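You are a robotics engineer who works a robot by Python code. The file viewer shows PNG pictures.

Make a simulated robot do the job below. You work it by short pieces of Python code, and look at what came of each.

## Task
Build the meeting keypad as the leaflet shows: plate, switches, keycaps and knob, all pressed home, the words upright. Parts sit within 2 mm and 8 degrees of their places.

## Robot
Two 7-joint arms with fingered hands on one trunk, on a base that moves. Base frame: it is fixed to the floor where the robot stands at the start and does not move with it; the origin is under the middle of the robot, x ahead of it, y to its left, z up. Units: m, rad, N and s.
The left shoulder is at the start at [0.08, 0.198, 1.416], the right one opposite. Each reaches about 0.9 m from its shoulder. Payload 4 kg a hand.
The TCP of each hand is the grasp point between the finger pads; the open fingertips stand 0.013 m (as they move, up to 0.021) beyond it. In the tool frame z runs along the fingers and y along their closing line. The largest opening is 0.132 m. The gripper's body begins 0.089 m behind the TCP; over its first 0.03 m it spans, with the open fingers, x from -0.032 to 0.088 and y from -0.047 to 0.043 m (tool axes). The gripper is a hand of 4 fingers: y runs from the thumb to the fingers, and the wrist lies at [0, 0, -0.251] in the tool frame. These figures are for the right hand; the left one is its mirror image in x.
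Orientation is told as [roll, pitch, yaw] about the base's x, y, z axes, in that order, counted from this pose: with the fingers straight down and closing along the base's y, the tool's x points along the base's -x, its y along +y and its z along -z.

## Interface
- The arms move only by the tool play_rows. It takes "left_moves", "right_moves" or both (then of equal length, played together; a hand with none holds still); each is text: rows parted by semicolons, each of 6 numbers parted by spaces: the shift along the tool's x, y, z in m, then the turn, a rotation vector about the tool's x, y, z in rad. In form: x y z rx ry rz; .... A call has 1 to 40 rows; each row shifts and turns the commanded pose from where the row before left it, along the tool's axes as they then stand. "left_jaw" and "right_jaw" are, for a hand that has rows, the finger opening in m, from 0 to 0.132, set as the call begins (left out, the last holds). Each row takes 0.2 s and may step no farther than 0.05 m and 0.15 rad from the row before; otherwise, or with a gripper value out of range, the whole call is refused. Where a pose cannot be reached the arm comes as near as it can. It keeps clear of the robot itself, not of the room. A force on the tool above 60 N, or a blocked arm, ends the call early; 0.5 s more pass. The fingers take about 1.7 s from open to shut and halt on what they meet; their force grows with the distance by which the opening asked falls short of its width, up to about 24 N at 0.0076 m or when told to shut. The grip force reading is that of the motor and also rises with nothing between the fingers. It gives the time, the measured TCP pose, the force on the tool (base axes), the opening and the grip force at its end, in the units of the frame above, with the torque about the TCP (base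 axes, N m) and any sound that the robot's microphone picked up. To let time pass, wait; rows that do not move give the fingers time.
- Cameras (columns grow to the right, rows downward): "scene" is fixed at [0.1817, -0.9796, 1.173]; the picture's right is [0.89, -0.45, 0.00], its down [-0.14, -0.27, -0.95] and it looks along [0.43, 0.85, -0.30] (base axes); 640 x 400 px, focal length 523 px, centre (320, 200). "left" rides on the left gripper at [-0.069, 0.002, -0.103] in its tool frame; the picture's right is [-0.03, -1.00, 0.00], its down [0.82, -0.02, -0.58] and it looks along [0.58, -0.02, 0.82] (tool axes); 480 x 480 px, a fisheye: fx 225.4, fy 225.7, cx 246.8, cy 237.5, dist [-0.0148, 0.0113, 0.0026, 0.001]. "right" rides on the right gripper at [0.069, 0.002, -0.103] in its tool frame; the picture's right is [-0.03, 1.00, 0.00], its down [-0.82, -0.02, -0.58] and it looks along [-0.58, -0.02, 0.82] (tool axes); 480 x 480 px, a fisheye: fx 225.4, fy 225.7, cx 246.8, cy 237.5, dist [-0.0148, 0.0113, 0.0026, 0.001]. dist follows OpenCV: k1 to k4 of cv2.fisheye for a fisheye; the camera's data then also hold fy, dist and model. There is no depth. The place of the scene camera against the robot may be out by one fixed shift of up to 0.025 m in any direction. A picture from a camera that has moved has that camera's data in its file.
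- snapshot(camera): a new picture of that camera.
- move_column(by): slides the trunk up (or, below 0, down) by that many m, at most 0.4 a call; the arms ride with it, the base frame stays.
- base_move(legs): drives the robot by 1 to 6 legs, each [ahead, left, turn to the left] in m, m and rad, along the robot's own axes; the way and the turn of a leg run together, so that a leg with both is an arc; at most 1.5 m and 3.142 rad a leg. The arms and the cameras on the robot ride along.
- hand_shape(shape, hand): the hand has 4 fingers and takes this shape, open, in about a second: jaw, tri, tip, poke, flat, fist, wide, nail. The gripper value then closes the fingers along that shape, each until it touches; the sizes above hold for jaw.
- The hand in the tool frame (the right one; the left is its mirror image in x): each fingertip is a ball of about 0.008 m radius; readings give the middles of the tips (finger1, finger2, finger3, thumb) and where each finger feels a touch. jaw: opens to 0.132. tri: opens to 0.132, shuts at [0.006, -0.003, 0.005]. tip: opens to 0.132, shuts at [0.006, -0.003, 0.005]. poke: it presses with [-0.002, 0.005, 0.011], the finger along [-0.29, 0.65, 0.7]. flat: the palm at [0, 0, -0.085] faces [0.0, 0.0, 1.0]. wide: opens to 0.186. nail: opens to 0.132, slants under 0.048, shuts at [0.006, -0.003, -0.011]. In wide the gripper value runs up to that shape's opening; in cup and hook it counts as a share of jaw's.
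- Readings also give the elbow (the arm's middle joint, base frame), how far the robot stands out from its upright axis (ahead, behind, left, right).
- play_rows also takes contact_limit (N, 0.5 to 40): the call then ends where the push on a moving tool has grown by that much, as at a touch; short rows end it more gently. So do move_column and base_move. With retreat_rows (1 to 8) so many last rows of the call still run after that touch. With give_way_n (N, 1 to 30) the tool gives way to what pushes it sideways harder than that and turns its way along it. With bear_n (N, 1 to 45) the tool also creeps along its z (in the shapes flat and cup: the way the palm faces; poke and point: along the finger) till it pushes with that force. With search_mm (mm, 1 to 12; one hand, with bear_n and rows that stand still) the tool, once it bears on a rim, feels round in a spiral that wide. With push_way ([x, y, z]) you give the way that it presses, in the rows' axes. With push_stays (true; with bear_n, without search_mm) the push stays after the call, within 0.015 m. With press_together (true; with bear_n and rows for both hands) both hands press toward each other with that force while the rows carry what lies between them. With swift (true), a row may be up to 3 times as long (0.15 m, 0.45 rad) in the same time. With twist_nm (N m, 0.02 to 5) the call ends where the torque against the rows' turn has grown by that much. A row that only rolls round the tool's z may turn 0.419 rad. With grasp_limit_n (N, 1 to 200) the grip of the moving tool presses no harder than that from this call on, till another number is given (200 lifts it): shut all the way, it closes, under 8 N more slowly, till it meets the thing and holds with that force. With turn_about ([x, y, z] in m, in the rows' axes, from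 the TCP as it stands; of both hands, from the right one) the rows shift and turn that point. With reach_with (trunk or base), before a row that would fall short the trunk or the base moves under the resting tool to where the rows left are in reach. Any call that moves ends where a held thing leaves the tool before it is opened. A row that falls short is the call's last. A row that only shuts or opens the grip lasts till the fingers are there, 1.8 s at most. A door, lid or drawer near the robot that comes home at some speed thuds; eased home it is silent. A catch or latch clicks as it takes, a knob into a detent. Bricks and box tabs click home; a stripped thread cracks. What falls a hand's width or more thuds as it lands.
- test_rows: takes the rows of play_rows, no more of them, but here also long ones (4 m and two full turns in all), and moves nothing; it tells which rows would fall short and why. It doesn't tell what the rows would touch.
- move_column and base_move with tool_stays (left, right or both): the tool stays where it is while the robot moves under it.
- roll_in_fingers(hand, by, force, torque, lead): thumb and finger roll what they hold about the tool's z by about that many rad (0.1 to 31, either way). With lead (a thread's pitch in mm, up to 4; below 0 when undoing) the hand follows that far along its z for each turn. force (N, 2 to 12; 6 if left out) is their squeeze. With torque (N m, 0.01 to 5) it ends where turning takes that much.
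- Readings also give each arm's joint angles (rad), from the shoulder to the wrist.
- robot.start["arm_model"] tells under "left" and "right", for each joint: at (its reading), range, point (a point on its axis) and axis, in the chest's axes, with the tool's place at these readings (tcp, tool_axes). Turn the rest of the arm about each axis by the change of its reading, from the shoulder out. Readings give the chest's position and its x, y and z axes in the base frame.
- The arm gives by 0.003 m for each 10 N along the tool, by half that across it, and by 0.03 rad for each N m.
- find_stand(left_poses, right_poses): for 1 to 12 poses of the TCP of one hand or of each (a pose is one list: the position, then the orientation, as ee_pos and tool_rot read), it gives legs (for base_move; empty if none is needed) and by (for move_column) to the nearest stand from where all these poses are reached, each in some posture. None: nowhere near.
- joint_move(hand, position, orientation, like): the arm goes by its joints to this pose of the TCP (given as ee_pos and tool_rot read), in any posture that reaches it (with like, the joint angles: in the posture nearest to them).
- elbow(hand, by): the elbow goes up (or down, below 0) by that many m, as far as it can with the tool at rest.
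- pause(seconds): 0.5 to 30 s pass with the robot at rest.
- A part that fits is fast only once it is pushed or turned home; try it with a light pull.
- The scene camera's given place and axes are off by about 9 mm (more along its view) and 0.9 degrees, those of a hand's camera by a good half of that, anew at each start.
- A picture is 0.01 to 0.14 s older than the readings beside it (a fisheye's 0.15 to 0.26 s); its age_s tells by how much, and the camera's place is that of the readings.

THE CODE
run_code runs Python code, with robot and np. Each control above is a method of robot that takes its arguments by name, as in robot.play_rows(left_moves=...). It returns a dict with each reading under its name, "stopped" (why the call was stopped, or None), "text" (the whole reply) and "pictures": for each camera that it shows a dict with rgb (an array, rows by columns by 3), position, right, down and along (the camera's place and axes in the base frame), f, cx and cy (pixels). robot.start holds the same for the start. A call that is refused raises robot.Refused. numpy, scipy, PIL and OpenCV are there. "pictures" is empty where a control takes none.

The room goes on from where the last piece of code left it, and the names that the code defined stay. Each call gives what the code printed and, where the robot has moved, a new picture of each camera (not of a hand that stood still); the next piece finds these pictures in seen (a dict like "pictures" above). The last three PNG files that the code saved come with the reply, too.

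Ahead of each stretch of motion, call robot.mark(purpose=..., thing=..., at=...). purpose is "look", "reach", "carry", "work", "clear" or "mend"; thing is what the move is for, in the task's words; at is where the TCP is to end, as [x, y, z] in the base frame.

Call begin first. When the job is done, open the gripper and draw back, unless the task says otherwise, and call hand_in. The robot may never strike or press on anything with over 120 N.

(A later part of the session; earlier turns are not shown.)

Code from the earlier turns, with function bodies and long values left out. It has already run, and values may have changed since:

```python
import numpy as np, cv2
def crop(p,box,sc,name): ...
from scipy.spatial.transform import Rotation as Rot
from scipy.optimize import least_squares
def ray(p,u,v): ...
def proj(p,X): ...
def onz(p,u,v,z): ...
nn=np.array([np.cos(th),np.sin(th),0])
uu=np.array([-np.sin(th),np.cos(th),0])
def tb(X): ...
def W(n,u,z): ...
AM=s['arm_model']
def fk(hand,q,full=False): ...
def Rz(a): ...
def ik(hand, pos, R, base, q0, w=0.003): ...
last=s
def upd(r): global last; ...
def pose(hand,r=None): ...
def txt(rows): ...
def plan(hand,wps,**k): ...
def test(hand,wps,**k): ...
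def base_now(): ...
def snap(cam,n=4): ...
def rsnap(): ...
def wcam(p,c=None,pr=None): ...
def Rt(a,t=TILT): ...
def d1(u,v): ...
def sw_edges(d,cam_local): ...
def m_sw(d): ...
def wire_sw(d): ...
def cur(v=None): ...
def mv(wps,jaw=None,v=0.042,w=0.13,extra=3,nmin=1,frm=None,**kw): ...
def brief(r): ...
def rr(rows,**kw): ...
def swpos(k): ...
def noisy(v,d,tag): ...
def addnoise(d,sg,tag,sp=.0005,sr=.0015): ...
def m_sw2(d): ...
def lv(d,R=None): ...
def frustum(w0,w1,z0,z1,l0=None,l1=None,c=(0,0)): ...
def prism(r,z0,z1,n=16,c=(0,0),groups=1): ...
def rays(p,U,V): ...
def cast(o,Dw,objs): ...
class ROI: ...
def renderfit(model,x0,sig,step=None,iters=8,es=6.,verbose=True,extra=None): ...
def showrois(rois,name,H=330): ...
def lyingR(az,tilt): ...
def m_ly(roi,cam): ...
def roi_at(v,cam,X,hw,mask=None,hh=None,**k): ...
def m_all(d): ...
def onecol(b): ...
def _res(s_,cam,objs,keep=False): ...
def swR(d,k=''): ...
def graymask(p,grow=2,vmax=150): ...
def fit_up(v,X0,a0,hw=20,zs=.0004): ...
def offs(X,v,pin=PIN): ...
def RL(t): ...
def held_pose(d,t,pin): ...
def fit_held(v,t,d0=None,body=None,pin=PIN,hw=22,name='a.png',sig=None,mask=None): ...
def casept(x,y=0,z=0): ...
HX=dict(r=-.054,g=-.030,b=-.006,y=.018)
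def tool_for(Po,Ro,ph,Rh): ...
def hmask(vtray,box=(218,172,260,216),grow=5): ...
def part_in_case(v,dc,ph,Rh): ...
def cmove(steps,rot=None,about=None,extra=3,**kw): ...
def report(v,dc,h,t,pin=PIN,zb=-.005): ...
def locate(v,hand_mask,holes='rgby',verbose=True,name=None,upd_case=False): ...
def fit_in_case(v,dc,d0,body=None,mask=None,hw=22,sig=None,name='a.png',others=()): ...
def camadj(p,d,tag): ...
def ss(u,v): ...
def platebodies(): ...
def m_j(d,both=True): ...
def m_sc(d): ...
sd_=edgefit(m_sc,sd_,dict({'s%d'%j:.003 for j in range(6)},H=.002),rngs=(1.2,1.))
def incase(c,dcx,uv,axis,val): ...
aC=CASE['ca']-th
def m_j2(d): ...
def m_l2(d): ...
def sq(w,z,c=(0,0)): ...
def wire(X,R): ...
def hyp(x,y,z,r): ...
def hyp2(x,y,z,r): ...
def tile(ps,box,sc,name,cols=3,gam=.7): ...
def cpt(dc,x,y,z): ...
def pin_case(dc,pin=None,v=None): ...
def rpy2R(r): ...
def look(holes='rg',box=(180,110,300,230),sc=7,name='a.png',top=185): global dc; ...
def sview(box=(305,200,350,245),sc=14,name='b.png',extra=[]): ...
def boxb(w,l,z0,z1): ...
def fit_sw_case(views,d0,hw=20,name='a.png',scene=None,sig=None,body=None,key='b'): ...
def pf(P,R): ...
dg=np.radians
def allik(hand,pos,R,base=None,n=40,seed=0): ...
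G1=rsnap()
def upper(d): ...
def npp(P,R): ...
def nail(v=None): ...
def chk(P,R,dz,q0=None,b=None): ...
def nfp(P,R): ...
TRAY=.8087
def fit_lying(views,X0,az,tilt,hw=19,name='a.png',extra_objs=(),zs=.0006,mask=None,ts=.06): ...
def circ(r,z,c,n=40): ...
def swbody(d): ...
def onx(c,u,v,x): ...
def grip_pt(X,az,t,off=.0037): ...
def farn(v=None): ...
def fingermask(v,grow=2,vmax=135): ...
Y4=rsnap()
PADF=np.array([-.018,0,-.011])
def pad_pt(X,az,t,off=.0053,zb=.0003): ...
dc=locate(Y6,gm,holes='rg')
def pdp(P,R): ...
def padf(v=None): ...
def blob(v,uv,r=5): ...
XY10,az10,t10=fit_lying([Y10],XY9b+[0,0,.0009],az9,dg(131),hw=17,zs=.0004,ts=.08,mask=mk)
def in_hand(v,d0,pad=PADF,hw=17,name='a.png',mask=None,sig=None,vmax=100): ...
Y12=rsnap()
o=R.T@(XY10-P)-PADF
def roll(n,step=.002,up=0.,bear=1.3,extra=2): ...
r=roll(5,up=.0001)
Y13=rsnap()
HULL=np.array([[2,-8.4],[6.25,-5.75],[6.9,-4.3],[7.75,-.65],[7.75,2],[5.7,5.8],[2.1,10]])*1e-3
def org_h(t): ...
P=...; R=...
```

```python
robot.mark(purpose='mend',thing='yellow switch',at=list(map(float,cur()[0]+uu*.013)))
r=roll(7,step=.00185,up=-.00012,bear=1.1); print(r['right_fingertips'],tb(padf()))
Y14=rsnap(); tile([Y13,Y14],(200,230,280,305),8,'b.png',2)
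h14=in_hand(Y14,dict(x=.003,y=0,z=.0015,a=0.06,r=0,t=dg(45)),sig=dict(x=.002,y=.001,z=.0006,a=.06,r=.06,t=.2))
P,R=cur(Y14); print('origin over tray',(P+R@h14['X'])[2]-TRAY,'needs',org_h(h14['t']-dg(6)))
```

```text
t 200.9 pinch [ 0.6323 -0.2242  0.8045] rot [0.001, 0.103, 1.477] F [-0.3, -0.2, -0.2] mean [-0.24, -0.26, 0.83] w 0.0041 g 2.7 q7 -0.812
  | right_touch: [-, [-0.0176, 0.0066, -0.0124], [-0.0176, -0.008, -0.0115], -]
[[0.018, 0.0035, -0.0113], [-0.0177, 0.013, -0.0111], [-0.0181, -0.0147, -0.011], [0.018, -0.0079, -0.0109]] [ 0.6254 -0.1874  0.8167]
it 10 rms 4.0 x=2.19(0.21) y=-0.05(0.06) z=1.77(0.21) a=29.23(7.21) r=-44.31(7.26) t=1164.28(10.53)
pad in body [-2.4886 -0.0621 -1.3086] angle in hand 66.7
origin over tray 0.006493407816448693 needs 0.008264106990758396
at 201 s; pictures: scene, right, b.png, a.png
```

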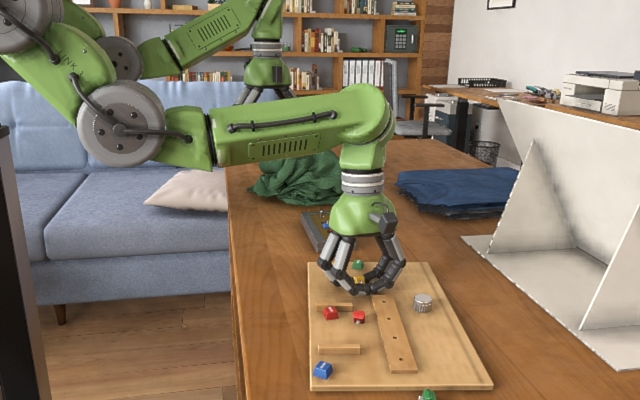

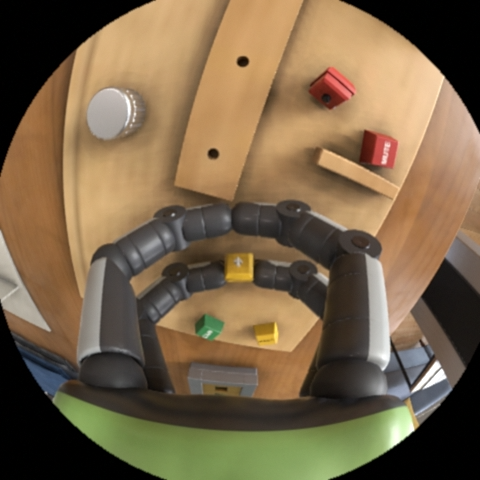

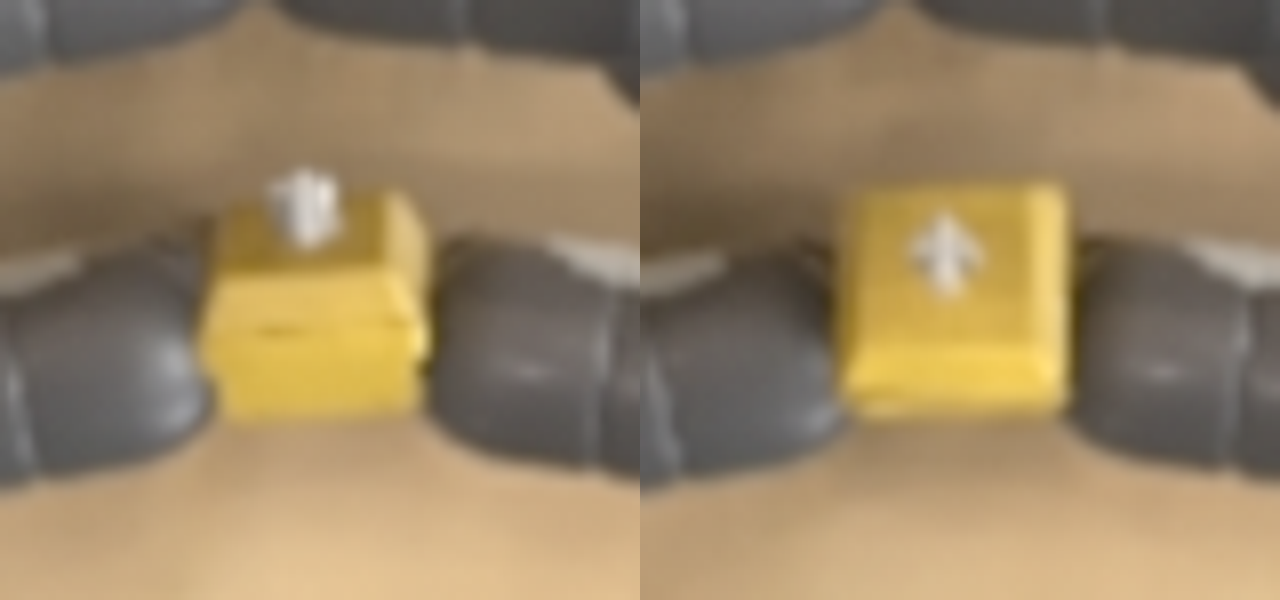

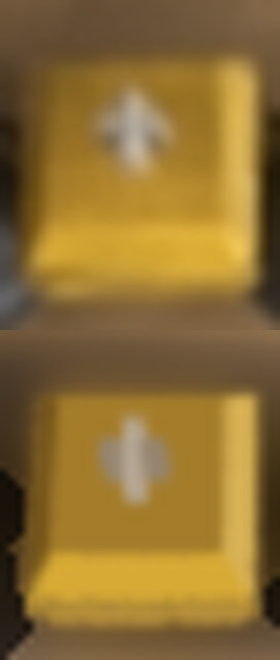

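```python
b0=np.array(base_now())
def fkw(q,b=None):
    b=b0 if b is None else b; Rb=Rz(b[2]); o=np.array([b[0],b[1],b[3]]); p,R,pts=fk('right',q,True); return Rb@p+o,Rb@R,pts@Rb.T+o
qc=np.array(last['right_joint angles'])
P0,R0_=cur(); qa,e,_=ik('right',P0+[0,0,.06],R0_,b0,qc); print('lifted',qa.round(2),e)
for key in 'yr':
  for tl in (42,55):
    Pt,Rt_=pdp(cpt(dc,HX[key],0,.06),Rt(aC-np.pi,dg(-tl)))
    qb,e,pts=ik('right',Pt,Rt_,b0,np.array([0,.1,.5,.9,1.4,-1.9,.4]),w=.002); print(key,tl,qb.round(2),round(e,4),'elb',tb(pts[3]).round(2))
    if key=='y' and tl==42: qB=qb; PB=Pt
for s_ in np.linspace(0,1,11):
    q=qa+(qB-qa)*s_; p,R,pts=fkw(q); a_=P0+[0,0,.06]; d_=(PB-a_)/np.linalg.norm(PB-a_); off=np.linalg.norm((p-a_)-np.clip((p-a_)@d_,0,np.linalg.norm(PB-a_))*d_)
    print('%.1f'%s_,tb(p).round(3),'off %.2f'%off,'dir',tb(R[:,2]).round(2),'cam',tb(p+R@[.08,0,-.11]).round(2))
```

```text
lifted [-0.06 -0.11  0.71  1.22  2.21  2.28 -0.97] 3.1682438629841296e-05
y 42 [-0.26 -0.03  0.65  1.05  1.27 -1.79  0.81] 0.0 elb [ 0.33 -0.18  1.08]
y 55 [-0.17 -0.03  0.59  1.01  1.49 -1.74  0.63] 0.0 elb [ 0.33 -0.19  1.07]
r 42 [-0.1  -0.09  0.7   1.07  1.37 -1.95  0.77] 0.0 elb [ 0.32 -0.2   1.08]
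r 55 [-0.   -0.06  0.62  1.01  1.59 -1.93  0.62] 0.0 elb [ 0.32 -0.21  1.07]
0.0 [ 0.629 -0.206  0.868] off 0.00 dir [ 0.02 -0.1  -0.99] cam [ 0.64 -0.27  0.99]
0.1 [ 0.696 -0.271  0.893] off 0.10 dir [ 0.28 -0.39 -0.88] cam [ 0.68 -0.3   1.02]
0.2 [ 0.764 -0.302  0.95 ] off 0.18 dir [ 0.55 -0.55 -0.63] cam [ 0.71 -0.3   1.08]
0.3 [ 0.824 -0.289  1.021] off 0.26 dir [ 0.78 -0.53 -0.33] cam [ 0.74 -0.27  1.13]
0.4 [ 0.864 -0.233  1.086] off 0.32 dir [ 0.94 -0.34 -0.05] cam [ 0.75 -0.22  1.17]
0.5 [ 0.878 -0.146  1.127] off 0.36 dir [ 0.99 -0.03  0.13] cam [ 0.76 -0.16  1.19]
0.6 [ 0.862 -0.046  1.133] off 0.35 dir [0.93 0.33 0.17] cam [ 0.75 -0.09  1.19]
0.7 [0.82  0.042 1.1  ] off 0.29 dir [0.76 0.65 0.05] cam [ 0.73 -0.03  1.17]
0.8 [0.758 0.099 1.037] off 0.20 dir [ 0.52  0.84 -0.18] cam [0.7  0.03 1.13]
0.9 [0.687 0.111 0.959] off 0.10 dir [ 0.24  0.85 -0.47] cam [0.66 0.06 1.08]
1.0 [0.621 0.074 0.886] off 0.00 dir [-0.02  0.67 -0.74] cam [0.62 0.06 1.02]
at 201 s; pictures: none, as the robot has not moved
```

```python
RG=np.array(AM['right']['range'])
def ikm(P,R,b,q0,wm=.01):
    """IK that also seeks room from the joint limits"""
    Rb=Rz(b[2]); o=np.array([b[0],b[1],b[3]]); pl=Rb.T@(P-o); Rl=Rb.T@R; q0=np.clip(q0,RG[:,0]+1e-3,RG[:,1]-1e-3)
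    def f(q):
        p,Rr=fk('right',q); mg=np.minimum(q-RG[:,0],RG[:,1]-q); return np.r_[(p-pl)*5,Rot.from_matrix(Rr@Rl.T).as_rotvec(),wm*np.clip(.35-mg,0,None)]
    r=least_squares(f,q0,bounds=(RG[:,0],RG[:,1])); q=r.x
    return q,np.linalg.norm(r.fun[:6]),np.minimum(q-RG[:,0],RG[:,1]-q).min(),(fk('right',q,True)[2]@Rb.T+o)
for dz in (-.15,-.22,-.3):
  for key in 'yr':
    for tl in (42,55):
        Pt,Rt_=pdp(cpt(dc,HX[key],0,.009),Rt(aC-np.pi,dg(-tl)))
        q,e,mg,pts=ikm(Pt,Rt_,b0+[0,0,0,dz],np.array([0,-.2,1.1,1.2,2.7,2.6,2.3])); print(dz,key,tl,q.round(2),'e %.3f m %.2f'%(e,mg),'elb',tb(pts[3]).round(2))
```

```text
-0.15 y 42 [-0.3   0.49 -0.21  1.86  2.86  2.42  2.78] e 0.112 m 0.00 elb [ 0.37 -0.16  0.91]
-0.15 y 55 [-0.25  0.51 -0.21  1.85  2.86  2.55  2.67] e 0.313 m 0.00 elb [ 0.37 -0.17  0.91]
-0.15 r 42 [-0.11  0.43 -0.21  1.9   2.86  2.56  2.55] e 0.056 m 0.00 elb [ 0.36 -0.19  0.9 ]
-0.15 r 55 [-0.04  0.48 -0.21  1.82  2.86  2.73  2.37] e 0.233 m 0.00 elb [ 0.37 -0.2   0.91]
-0.22 y 42 [-0.27  0.55 -0.21  1.96  2.86  2.57  2.77] e 0.019 m 0.00 elb [ 0.38 -0.16  0.85]
-0.22 y 55 [-0.23  0.57 -0.21  1.95  2.86  2.68  2.69] e 0.222 m 0.00 elb [ 0.39 -0.17  0.85]
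-0.22 r 42 [-0.09  0.23  0.34  1.69  2.81  2.72  2.52] e 0.000 m 0.05 elb [ 0.37 -0.19  0.86]
-0.22 r 55 [-0.03  0.53 -0.21  1.94  2.86  2.85  2.42] e 0.144 m 0.00 elb [ 0.38 -0.2   0.85]
-0.3 y 42 [-0.26  0.25  0.64  1.5   2.77  2.73  2.72] e 0.000 m 0.09 elb [ 0.4  -0.16  0.82]
-0.3 y 55 [-0.21  0.67 -0.21  2.02  2.86  2.82  2.73] e 0.133 m 0.00 elb [ 0.42 -0.17  0.79]
-0.3 r 42 [-0.09 -0.05  1.19  1.12  2.81  2.72  2.52] e 0.000 m 0.05 elb [ 0.37 -0.19  0.86]
-0.3 r 55 [-0.04  0.22  0.58  1.6   2.86  2.86  2.54] e 0.111 m 0.00 elb [ 0.4  -0.2   0.81]
at 201 s; pictures: none, as the robot has not moved
```

```python
def bshift(du,dz,dn=0): return b0+np.r_[(uu*du+nn*dn)[:2],0,dz]
for du,dz in ((0,0),(0,-.08),(.08,0),(.08,-.06),(.15,0),(.15,-.06),(.22,0)):
    b=bshift(du,dz); out=[]
    for key,tl in (('y',42),('y',52),('g',52),('r',60)):
        q,e,mg,pts=ikm(*pdp(cpt(dc,HX[key],0,.009),Rt(aC,dg(-tl))),b,np.array([-.7,.2,.5,.8,1.6,2.5,-.3])); out.append('%s%d e%.3f m%.2f'%(key,tl,e,mg))
    for nm,P,a in (('green',W(.638,-.447,.816),-20),('bluecap',W(.535,-.39,.82),0)):
        q,e,mg,pts=ikm(*pdp(P,Rt(dg(a),0)),b,np.array([.7,.2,.5,.8,2.4,2.1,.3])); out.append('%s e%.3f m%.2f'%(nm,e,mg))
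    print(du,dz,' | '.join(out))
print(tb(pose('left')[0]),last['left_tool_rot'])
```

```text
0 0 y42 e0.066 m0.24 | y52 e0.170 m0.24 | g52 e0.082 m0.24 | r60 e0.123 m0.24 | green e0.000 m0.35 | bluecap e0.000 m0.43
0 -0.08 y42 e0.000 m0.35 | y52 e0.051 m0.24 | g52 e0.000 m0.29 | r60 e0.000 m0.27 | green e0.000 m0.56 | bluecap e0.000 m0.43
0.08 0 y42 e0.000 m0.48 | y52 e0.022 m0.24 | g52 e0.000 m0.49 | r60 e0.000 m0.35 | green e0.000 m0.34 | bluecap e0.000 m0.42
0.08 -0.06 y42 e0.000 m0.35 | y52 e0.000 m0.34 | g52 e0.000 m0.35 | r60 e0.000 m0.32 | green e0.000 m0.42 | bluecap e0.000 m0.52
0.15 0 y42 e0.000 m0.55 | y52 e0.000 m0.52 | g52 e0.000 m0.56 | r60 e0.000 m0.42 | green e0.000 m0.22 | bluecap e0.000 m0.38
0.15 -0.06 y42 e0.000 m0.35 | y52 e0.000 m0.35 | g52 e0.000 m0.39 | r60 e0.000 m0.35 | green e0.000 m0.35 | bluecap e0.000 m0.54
0.22 0 y42 e0.000 m0.61 | y52 e0.000 m0.58 | g52 e0.000 m0.66 | r60 e0.000 m0.67 | green e0.107 m0.10 | bluecap e0.000 m0.35
[0.5294 0.2112 0.9712] [-0.001, -0.003, 1.692]
at 201 s; pictures: none, as the robot has not moved
```

```python
robot.mark(purpose='mend',thing='yellow switch',at=list(map(float,cur()[0])))
r=rr([[.0006,0,.0002,0,-.10,0],[.0006,0,0]],turn_about=[-.018,0,-.011])
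r=rr([[0,0,0]]*4,right_jaw=.017); print(r['right_fingertips'])
Y15=rsnap(); tile([Y14,Y15],(200,230,280,305),8,'b.png',2)
```

```text
t 201.5 pinch [ 0.6328 -0.225   0.801 ] rot [-0.005, 0.002, 1.484] F [0.8, 1.4, 1.8] mean None w 0.0041 g 2.4 q7 -0.871
  | right_touch: [-, [-0.0166, 0.0072, -0.0112], [-0.018, -0.0084, -0.0118], -]
t 203.1 pinch [ 0.6321 -0.2245  0.8014] rot [-0.004, 0.002, 1.484] F [-0.5, 0.0, 1.2] mean [0.14, -0.02, 0.62] w 0.0166 g 0.0 q7 -0.869
[[0.0181, 0.0158, -0.011], [-0.0182, 0.017, -0.0106], [-0.0174, -0.0152, -0.0113], [0.0177, -0.0172, -0.0108]]
at 203 s; pictures: scene, right, b.png
```

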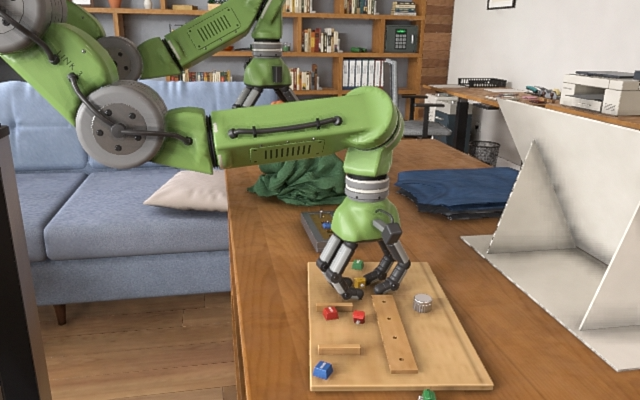

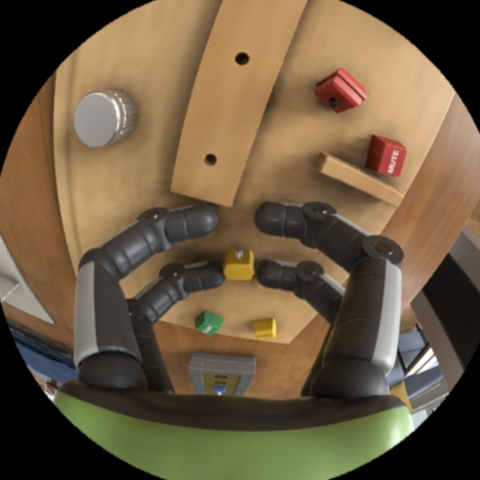

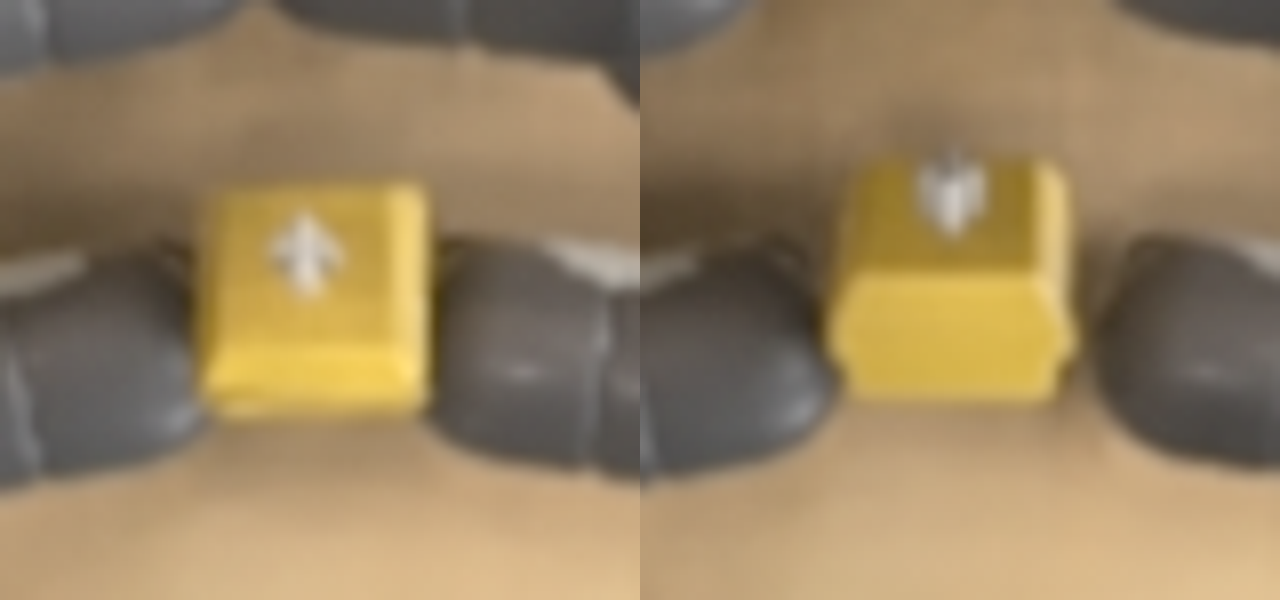

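```python
h15=in_hand(Y15,dict(x=.003,y=0,z=.0011,a=0.0,r=0,t=dg(88)),sig=dict(x=.002,y=.001,z=.0003,a=.06,r=.02,t=.2))
P,R=cur(Y15); XY15=P+R@h15['X']; print(tb(XY15),org_h(h15['t'])); ax=R@h15['R'][:,2]; az15=np.arctan2(ax@uu,ax@nn); print(np.degrees(az15),np.degrees(np.arccos(ax[2])))
PL,RL_=pose('left')
lw=[(PL+[0,0,.04]-nn*.02,RL_),(W(.40,.33,1.07),RL_)]
r=test('left',lw)
```

```text
it 11 rms 3.5 x=5.02(0.16) y=0.12(0.05) z=0.97(0.17) a=10.34(7.32) r=-47.09(6.43) t=1573.94(10.43)
pad in body [-0.9619  0.1258 -5.0262] angle in hand 90.2
[ 0.626  -0.1941  0.8163] 0.0077562542664609165
-78.36481686606034 90.06902535675214
10 left hand would fall short: row 3, 4, 5, 6, 7, 8, 9, 10 (row 3: joint 3, 6 at its end (1 is at the shoulder); short by 0.005 m and 0.0 rad; no clear posture reaches the last pose from here; it does with the base -0.2 m ahead and 0.0 to the left; it does with the tool turned by [0.07, -0.524, 0.0] rad about the base axes; with reach_with the robot looks for a place from which the rows are in reach)
left fingertips at the last pose, as now bent (base frame): [[0.414, 0.218, 1.063], [0.418, 0.182, 1.063], [0.533, 0.196, 1.064], [0.529, 0.231, 1.064]]
at 203 s; pictures: scene, a.png
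```

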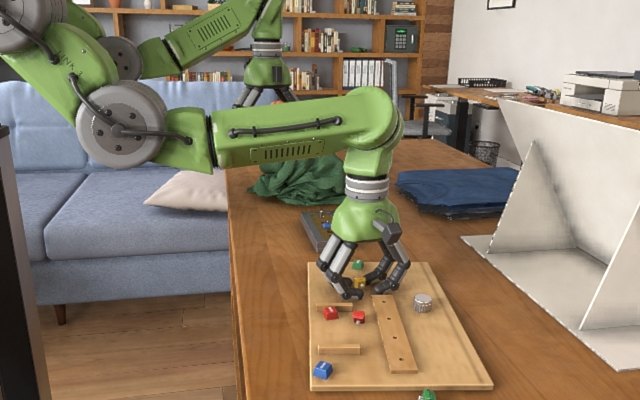

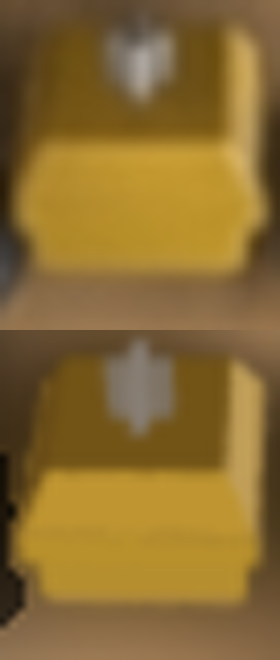

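```python
s=snap('scene',4); cs0=camadj(s,sd_,'s')
def on_u(c,uv,u):
    d=ray(c,*uv); return tb(c['position']+d*(u-c['position']@uu)/(d@uu))
for uv in [(300,143),(270,148),(262,170),(335,160),(355,195),(250,190)]: print(uv,[on_u(cs0,uv,u).round(3).tolist() for u in (.24,.30,.36)])
cG=wcam(G1,None,cur(G1)); cY=wcam(Y4,None,cur(Y4))
print('G1',[[on_u(cG,uv,u).round(3).tolist() for u in (.22,.28,.34)] for uv in [(250,311),(250,380)]])
print('Y4 table',[tb(onz(cY,*uv,.803)).round(3).tolist() for uv in [(92,168),(88,230),(60,300),(20,152)]])
shL=np.array(last['left_elbow']); S_L=fk('left',np.array(last['left_joint angles']),True)[2][0]@Rz(b0[2]).T+[b0[0],b0[1],b0[3]]; print(tb(S_L))
lw=[]
for a,dz_ in ((8,.008),(30,.012),(60,.012)):
    Ra=Rz(dg(a)); lw.append((S_L+Ra@(PL-S_L)+[0,0,dz_],Ra@RL_))
print([tb(w_[0]).round(3) for w_ in lw]); r=test('left',lw)
crop(s,(225,90,385,220),6,'a.png')
```

```text
(300, 143) [[0.603, 0.24, 0.937], [0.612, 0.3, 0.924], [0.621, 0.36, 0.91]]
(270, 148) [[0.536, 0.24, 0.928], [0.541, 0.3, 0.914], [0.547, 0.36, 0.9]]
(262, 170) [[0.517, 0.24, 0.879], [0.521, 0.3, 0.862], [0.526, 0.36, 0.846]]
(335, 160) [[0.683, 0.24, 0.895], [0.696, 0.3, 0.879], [0.709, 0.36, 0.863]]
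(355, 195) [[0.732, 0.24, 0.808], [0.748, 0.3, 0.788], [0.764, 0.36, 0.768]]
(250, 190) [[0.489, 0.24, 0.834], [0.492, 0.3, 0.815], [0.494, 0.36, 0.796]]
G1 [[[0.62, 0.22, 0.799], [0.622, 0.28, 0.757], [0.624, 0.34, 0.715]], [[0.621, 0.22, 0.895], [0.623, 0.28, 0.876], [0.626, 0.34, 0.857]]]
Y4 table [[0.727, 0.232, 0.803], [0.65, 0.208, 0.803], [0.576, 0.233, 0.803], [0.801, 0.464, 0.803]]
[0.2079 0.1839 1.4604]
[array([0.524, 0.256, 0.98 ]), array([0.474, 0.369, 0.984]), array([0.345, 0.477, 0.984])]
13 every row is in reach
left fingertips at the last pose, as now bent (base frame): [[0.422, 0.317, 0.976], [0.456, 0.302, 0.976], [0.501, 0.409, 0.977], [0.468, 0.423, 0.977]]
at 203 s; pictures: scene, a.png
```

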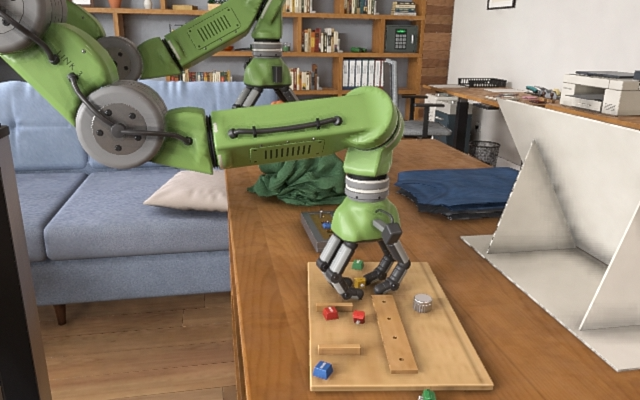

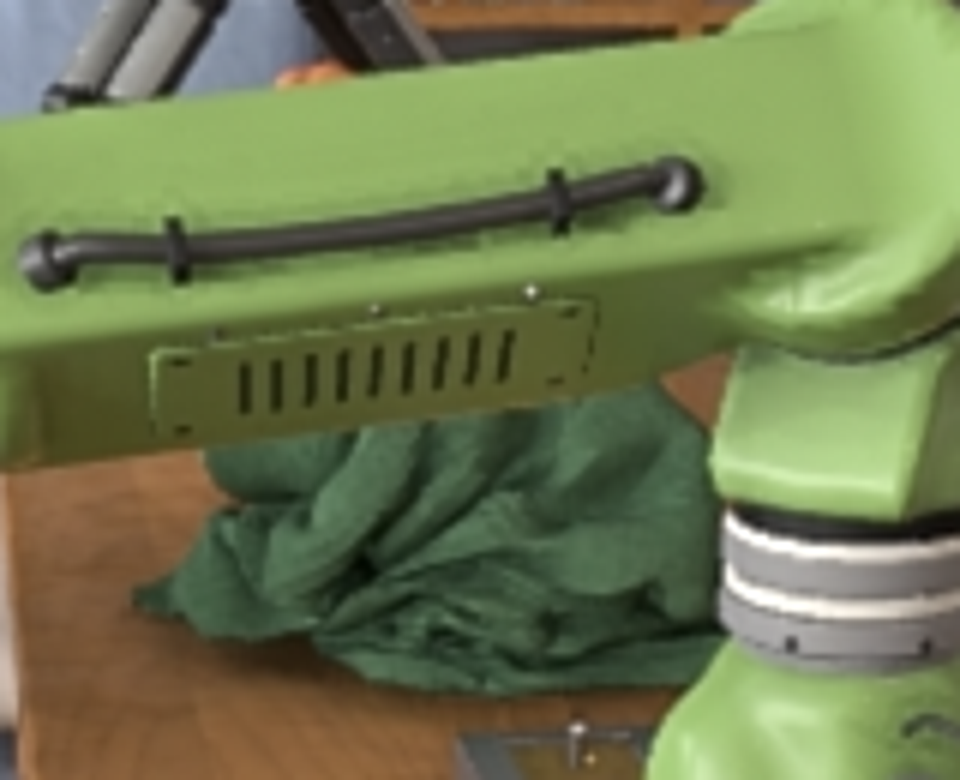

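```python
lrows=plan('left',lw,v=.042,w=.125); n=len(lrows)
rrows=[np.r_[.001,0,-.003,0,0,0]]*4+[np.zeros(6)]*(n-4)
robot.mark(purpose='clear',thing='left hand, out of the way of the case',at=list(map(float,lw[-1][0])))
r=upd(robot.play_rows(left_moves=txt(lrows),right_moves=txt(rrows),right_jaw=.020)); brief(r); print(tb(pose('left')[0]))
robot.mark(purpose='mend',thing='yellow switch',at=list(map(float,cur()[0])))
r=upd(robot.move_column(by=-.09,tool_stays='right')); brief(r); print(r['chest position'],tb(pose('left')[0]),r['right_joint angles'])
Y16=rsnap(); tile([Y16],(190,190,290,300),8,'b.png',1)
```

```text
t 206.1 pinch [ 0.6327 -0.2288  0.8124] rot [-0.004, 0.004, 1.484] F [0.4, 0.0, -0.2] mean None w 0.0195 g 0.0 q7 -0.92
[0.3439 0.4768 0.9832]
t 209.1 pinch [ 0.6327 -0.2279  0.8134] rot [-0.004, 0.004, 1.484] F [0.5, 0.2, 0.4] mean None w 0.0195 g 0.1 q7 -1.004
  | right hand out of reach, approached as far as the arm can: row 1
[0.1243, -0.0525, 1.3335] [0.3438 0.4754 0.9406] [0.007, -0.021, 0.508, 1.321, 2.32, 2.265, -1.004]
at 209 s; pictures: scene, right, left, b.png
```

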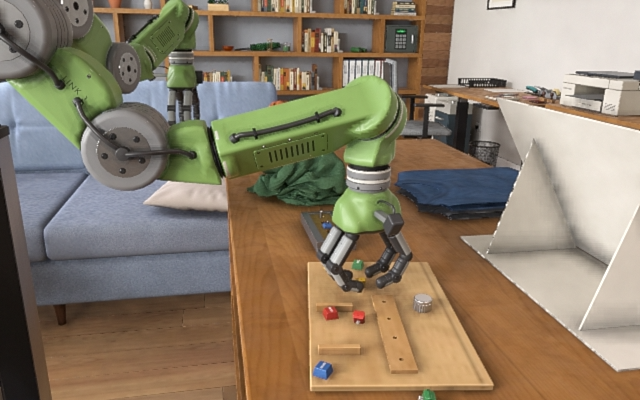

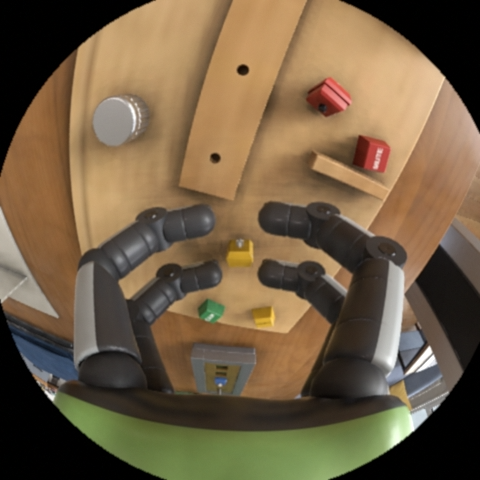

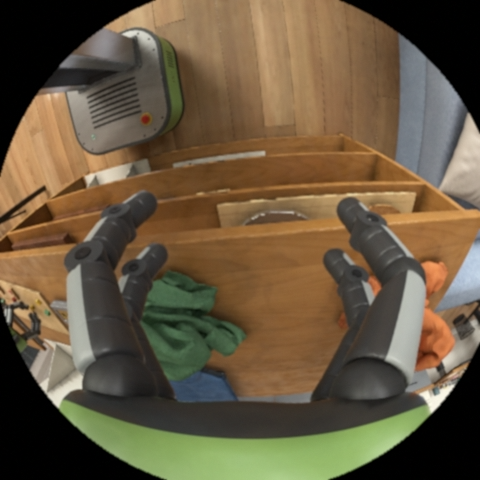

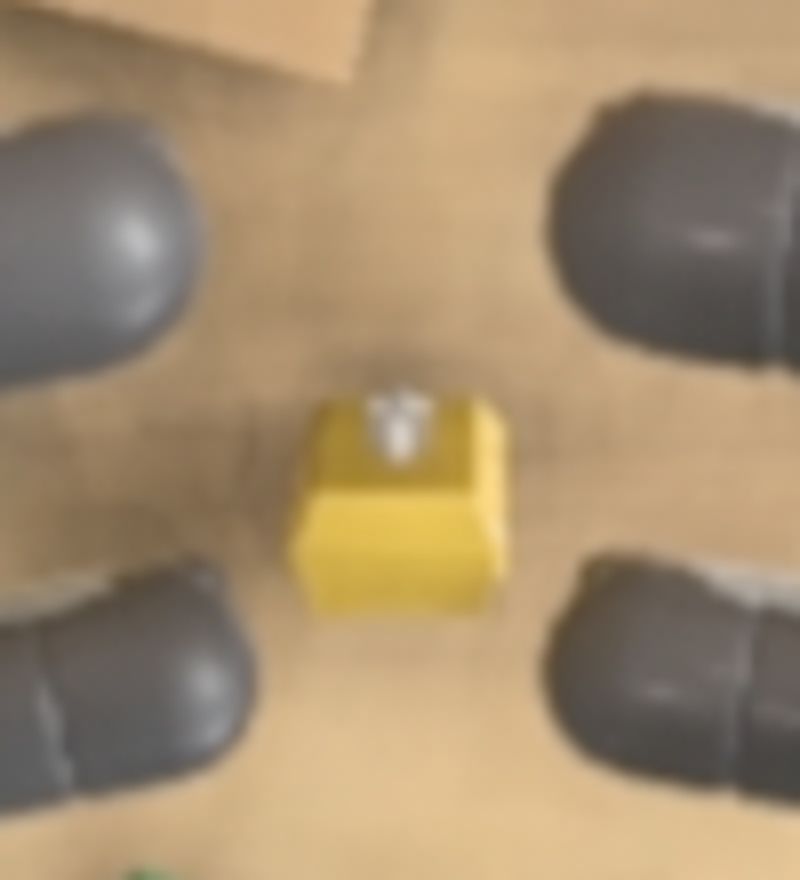

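```python
print(last['text'][-700:])
XY16,az16,t16=fit_lying([Y16],XY15,az15,dg(90),hw=17,zs=.0003,ts=.03,mask=graymask(Y16,1,vmax=100)|(np.hypot(np.arange(480)[None]-240,np.arange(480)[:,None]-252)<14)); print(tb(padf(Y16)))
for tl in (45,52):
    RPy=Rt(aC,dg(-tl))
    wps=[pdp(padf()+[0,0,.02]+uu*.02,Rt(dg(99),dg(-8))),pdp(cpt(dc,-.03,0,.045),Rt(aC,dg(-tl+4))),pdp(cpt(dc,HX['y'],0,.02),RPy),pdp(cpt(dc,HX['y'],0,.007),RPy)]
    r=test('right',wps,v=.034,w=.12)
```

```text
, 0.2, 0.4]
right_wrist_torque: [-0.01, -0.03, 0.03]
right_width: 0.0195
right_finger_force: 0.1
right_shape: nail
right_fingertips: [[0.0183, 0.0177, -0.0108], [-0.0183, 0.0178, -0.0113], [-0.0181, -0.0183, -0.0104], [0.0181, -0.0182, -0.0116]]
right_joint angles: [0.007, -0.021, 0.508, 1.321, 2.32, 2.265, -1.004]
right_elbow: [0.251, -0.2922, 1.0326]
right hand out of reach, approached as far as the arm can: row 1
trunk travel left (down, up): [-0.743, 0.097]
robot x, y, heading: [0.1194, -0.0525, -0.265]
stands out: [0.567, 0.275, 0.569, 0.296]
chest position: [0.1243, -0.0525, 1.3335]
chest axes: [[0.965, -0.2624, -0.0014], [0.2624, 0.965, -0.0005], [0.0014, 0.0001, 1.0]]
stops so far: 1
it 4 rms 3.4 x=548.36(0.06) y=-360.35(0.15) z=815.92(0.17) az=-1410.77(7.89) t=1614.67(11.25)
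at [ 0.6264 -0.1952  0.8159] az -80.8 tilt 92.5
[ 0.6257 -0.1925  0.8292]
11 right hand would fall short: row 10, 11 (row 10: the arm is stretched; short by 0.011 m and 0.017 rad; the last pose is in reach with the trunk moved by -0.05 m; with reach_with the robot looks for a place from which the rows are in reach)
right fingertips at the last pose, as now bent (base frame): [[0.588, -0.141, 0.856], [0.594, -0.116, 0.831], [0.629, -0.125, 0.831], [0.623, -0.15, 0.856]]
11 right hand would fall short: row 9, 10, 11 (row 9: the arm is stretched; short by 0.012 m and 0.017 rad; the last pose is in reach with the trunk moved by -0.1 m; with reach_with the robot looks for a place from which the rows are in reach)
right fingertips at the last pose, as now bent (base frame): [[0.589, -0.138, 0.859], [0.595, -0.116, 0.831], [0.629, -0.125, 0.831], [0.624, -0.147, 0.859]]
at 209 s; pictures: scene, a.png
```

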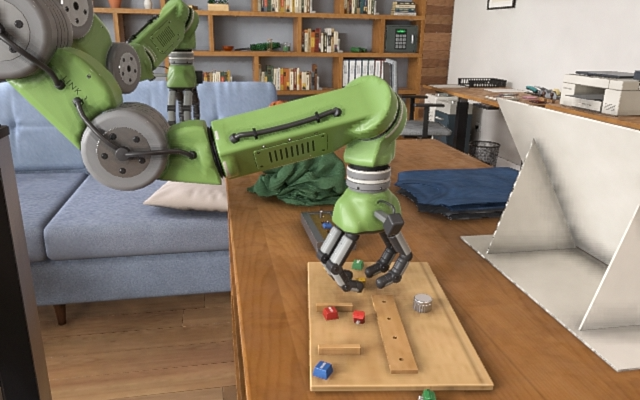

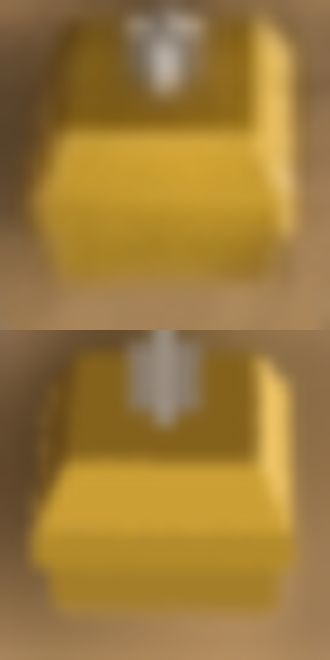

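```python
azq=dg(-79.5); Rq=Rt(azq+np.pi,0); XYq=onz(wcam(Y16,None,cur(Y16)),*proj(wcam(Y16,None,cur(Y16)),XY16),TRAY+.00775); gP=pad_pt(XYq,azq,dg(90),.0054,.0005); print(tb(gP))
wps=[pdp(gP+[0,0,.003],Rq),pdp(gP+[0,0,.0003],Rq)]
robot.mark(purpose='mend',thing='yellow switch',at=list(map(float,wps[-1][0])))
r=mv(wps,v=.003,extra=3,frm=cur(Y16))
Y17=rsnap(); P,R=cur(Y17); o=R.T@(XYq-P)-PADF
h17=in_hand(Y17,dict(x=o[0],y=o[1],z=o[2],a=0,r=0,t=dg(90)),sig=dict(x=.002,y=.001,z=.0002,a=.06,r=.02,t=.02)); print(o*1e3,tb(padf(Y17)))
```

```text
[ 0.6266 -0.1962  0.8218]
t 210.8 pinch [ 0.6342 -0.2314  0.8062] rot [-0.002, 0.004, 1.474] F [-0.1, -0.1, 0.0] mean [0.02, 0.03, 0.23] w 0.0195 g 0.0 q7 -0.983
it 4 rms 3.4 x=0.21(0.14) y=0.89(0.07) z=5.71(0.15) a=-32.00(9.24) r=-14.43(8.54) t=1584.11(10.30)
pad in body [-5.7202  0.7961 -0.3175] angle in hand 90.8
[-0.5231  1.0552  5.5739] [ 0.6276 -0.196   0.822 ]
at 211 s; pictures: scene, right, a.png
```

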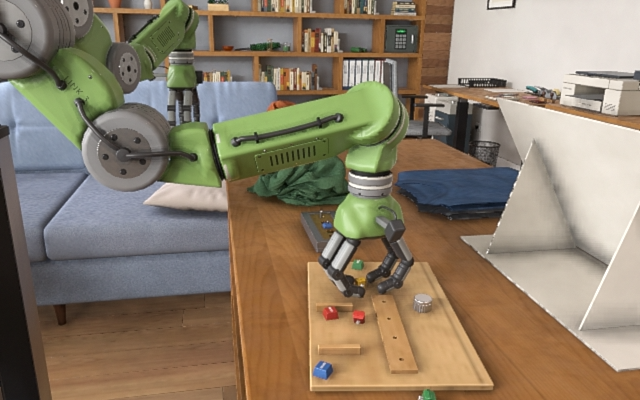

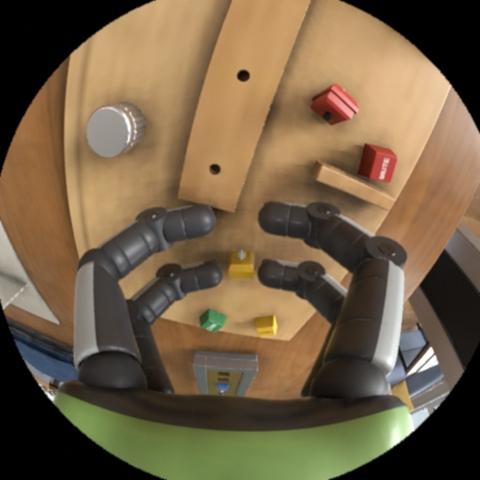

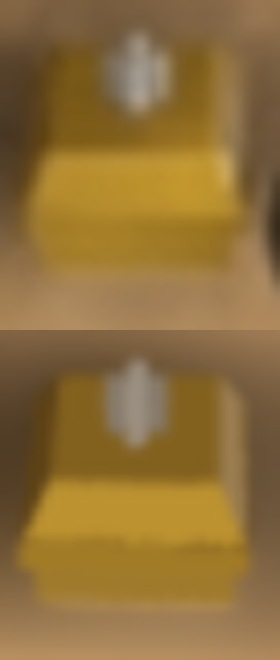

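```python
r=rr([[.0009,.0008,.0004]]+[[0,0,0]]*7,right_jaw=0.0,grasp_limit_n=2.5); print(r['right_fingertips'])
Y18=rsnap(); P,R=cur(Y18); o=R.T@(XYq-P)-PADF
h18=in_hand(Y18,dict(x=o[0],y=0,z=o[2],a=0,r=0,t=dg(90)),sig=dict(x=.002,y=.001,z=.0002,a=.06,r=.03,t=.04)); print(o*1e3,tb(padf(Y18)))
```

```text
t 212.6 pinch [ 0.633  -0.2316  0.8066] rot [-0.002, 0.004, 1.474] F [0.3, -0.1, -0.8] mean [0.14, -0.04, 0.04] w 0.0041 g 2.5 q7 -0.983
  | right_touch: [-, [-0.0179, 0.007, -0.0111], [-0.0164, -0.0078, -0.0107], -]
[[0.0174, 0.0049, -0.0108], [-0.0187, 0.0138, -0.0108], [-0.0178, -0.0137, -0.0103], [0.0181, -0.0075, -0.0113]]
it 4 rms 4.8 x=-0.73(0.18) y=0.27(0.07) z=6.11(0.17) a=-6.08(9.37) r=-34.39(8.64) t=1585.23(14.23)
pad in body [-6.1268  0.0671  0.6433] angle in hand 90.8
[-0.4773 -0.1822  5.9654] [ 0.6264 -0.1962  0.8224]
at 213 s; pictures: scene, right, a.png
```

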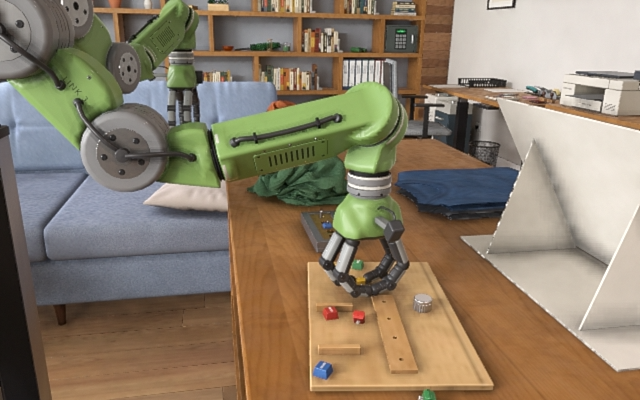

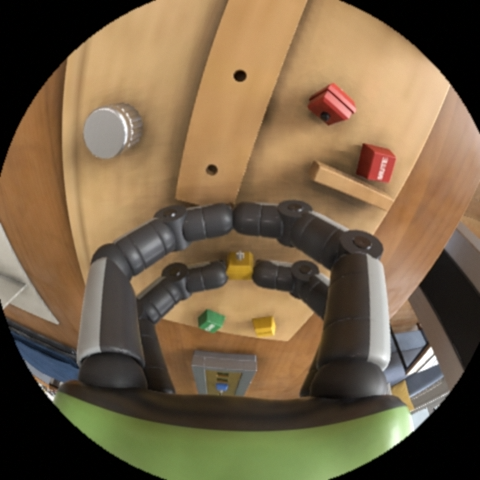

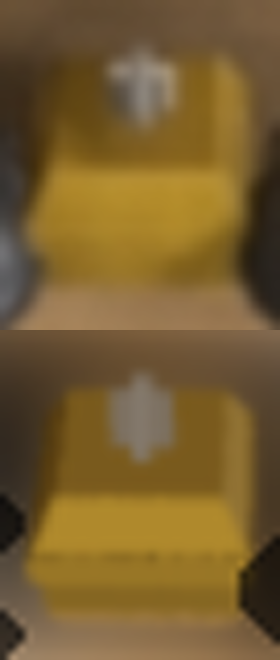

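```python
p0=padf(); Rn=cur()[1]
RPy=Rt(aC,dg(-52)); hov=pdp(cpt(dc,HX['y']+.001,-.0003,.0235),RPy)
robot.mark(purpose='carry',thing='yellow switch',at=list(map(float,hov[0])))
r=mv([pdp(p0+[0,0,.012],Rn),pdp(p0+[0,0,.028]+uu*.012,Rt(dg(97),dg(-18)))],v=.012,extra=0)
r=upd(robot.base_move(legs=[[0,.12,0]])); brief(r); print(r['robot x, y, heading'],r['chest position'])
Y19=rsnap(); tile([Y18,Y19],(200,230,280,305),8,'b.png',2)
wps=[pdp(cpt(dc,-.02,0,.032),Rt(aC,dg(-44))),hov]
r=test('right',wps+[pdp(cpt(dc,HX['y'],0,.007),RPy)],v=.03,w=.12)
```

```text
t 214.0 pinch [ 0.6309 -0.2247  0.8483] rot [0.001, 0.31, 1.413] F [0.1, -0.1, 0.5] mean None w 0.004 g 2.7 q7 -0.89
  | right_touch: [-, [-0.0174, 0.0066, -0.0114], [-0.0169, -0.0077, -0.0114], -]
t 215.8 pinch [ 0.63   -0.1061  0.8471] rot [0.003, 0.31, 1.413] F [0.4, 0.5, -0.1] mean None w 0.004 g 2.6 q7 -0.89
  | right_touch: [-, [-0.0184, 0.0072, -0.0112], [-0.0175, -0.0083, -0.0109], -]
[0.1528, 0.0589, -0.265] [0.156, 0.0636, 1.3328]
8 every row is in reach
right fingertips at the last pose, as now bent (base frame): [[0.601, -0.143, 0.859], [0.597, -0.119, 0.831], [0.625, -0.126, 0.831], [0.613, -0.146, 0.859]]
at 216 s; pictures: scene, right, left, b.png
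```

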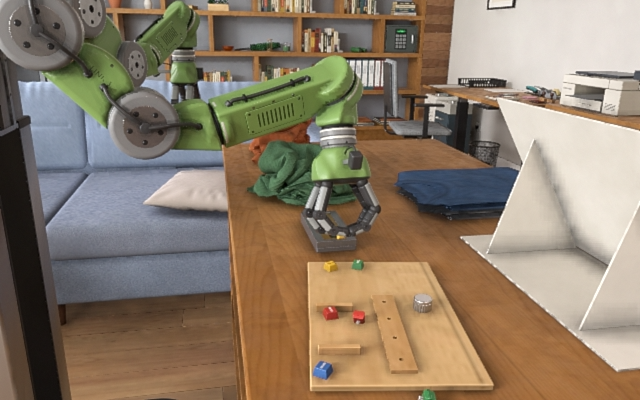

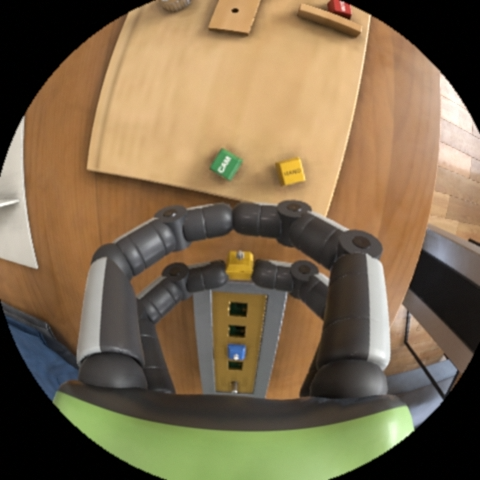

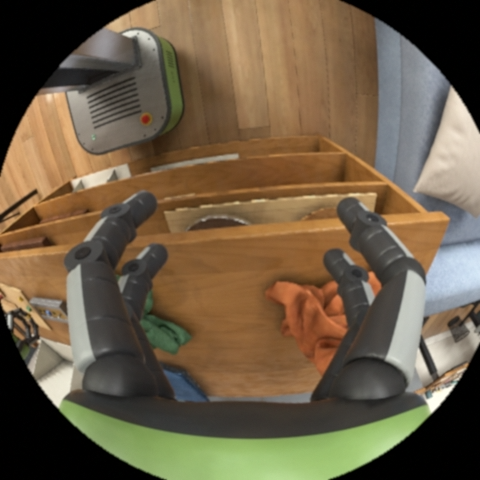

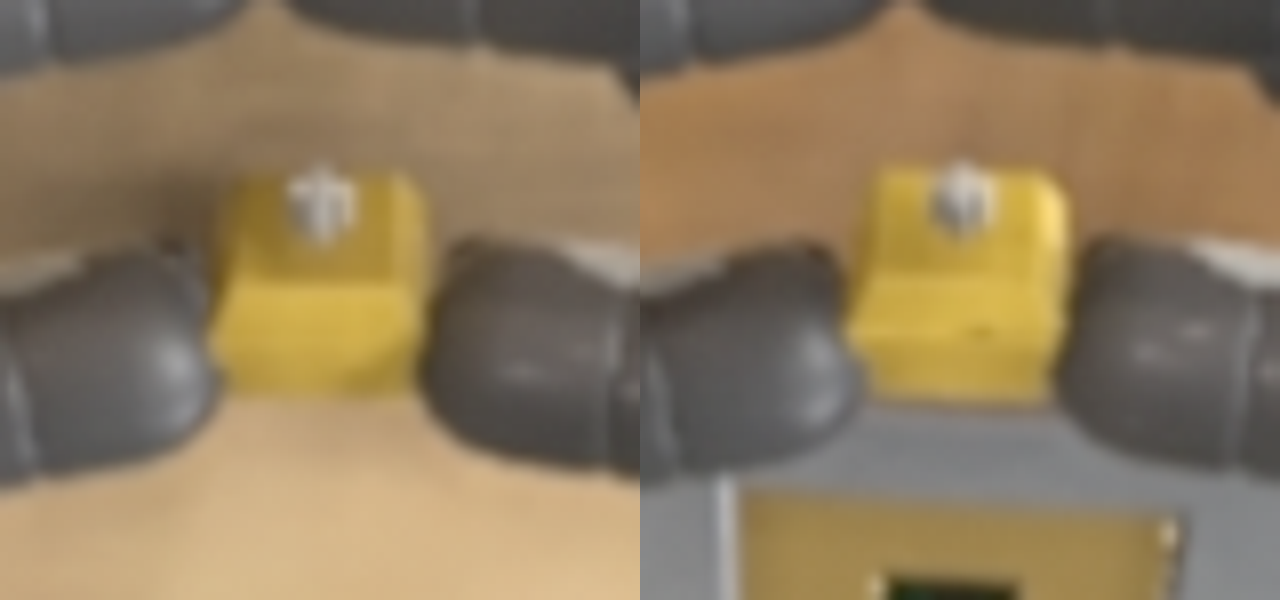

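```python
wps=[pdp(cpt(dc,-.012,0,.032),Rt(aC,dg(-46))),pdp(cpt(dc,HX['y']+.002,-.0003,.021),RPy)]
r=mv(wps,v=.03,w=.12); print(r['right_fingertips'])
Y20=rsnap(); tile([Y20],(170,110,310,370),4,'b.png',1)
h20=in_hand(Y20,h18,sig=dict(x=.002,y=.001,z=.0003,a=.06,r=.04,t=.06))
```

```text
t 218.2 pinch [0.6224 0.0191 0.8608] rot [-0.002, 0.908, 1.324] F [-0.2, 0.2, -0.3] mean [0.1, 0.31, -0.17] w 0.004 g 2.7 q7 -0.461
  | right_touch: [-, [-0.0179, 0.0066, -0.0105], [-0.0167, -0.0082, -0.0108], -]
[[0.0174, 0.0049, -0.0108], [-0.0187, 0.0138, -0.0108], [-0.0178, -0.0137, -0.0103], [0.0181, -0.0075, -0.0113]]
it 5 rms 7.5 x=0.66(0.15) y=-0.43(0.06) z=5.84(0.17) a=-91.11(8.07) r=3.58(7.82) t=1522.41(7.94)
pad in body [-5.8629 -0.463  -0.3334] angle in hand 87.2
at 218 s; pictures: scene, right, b.png, a.png
```

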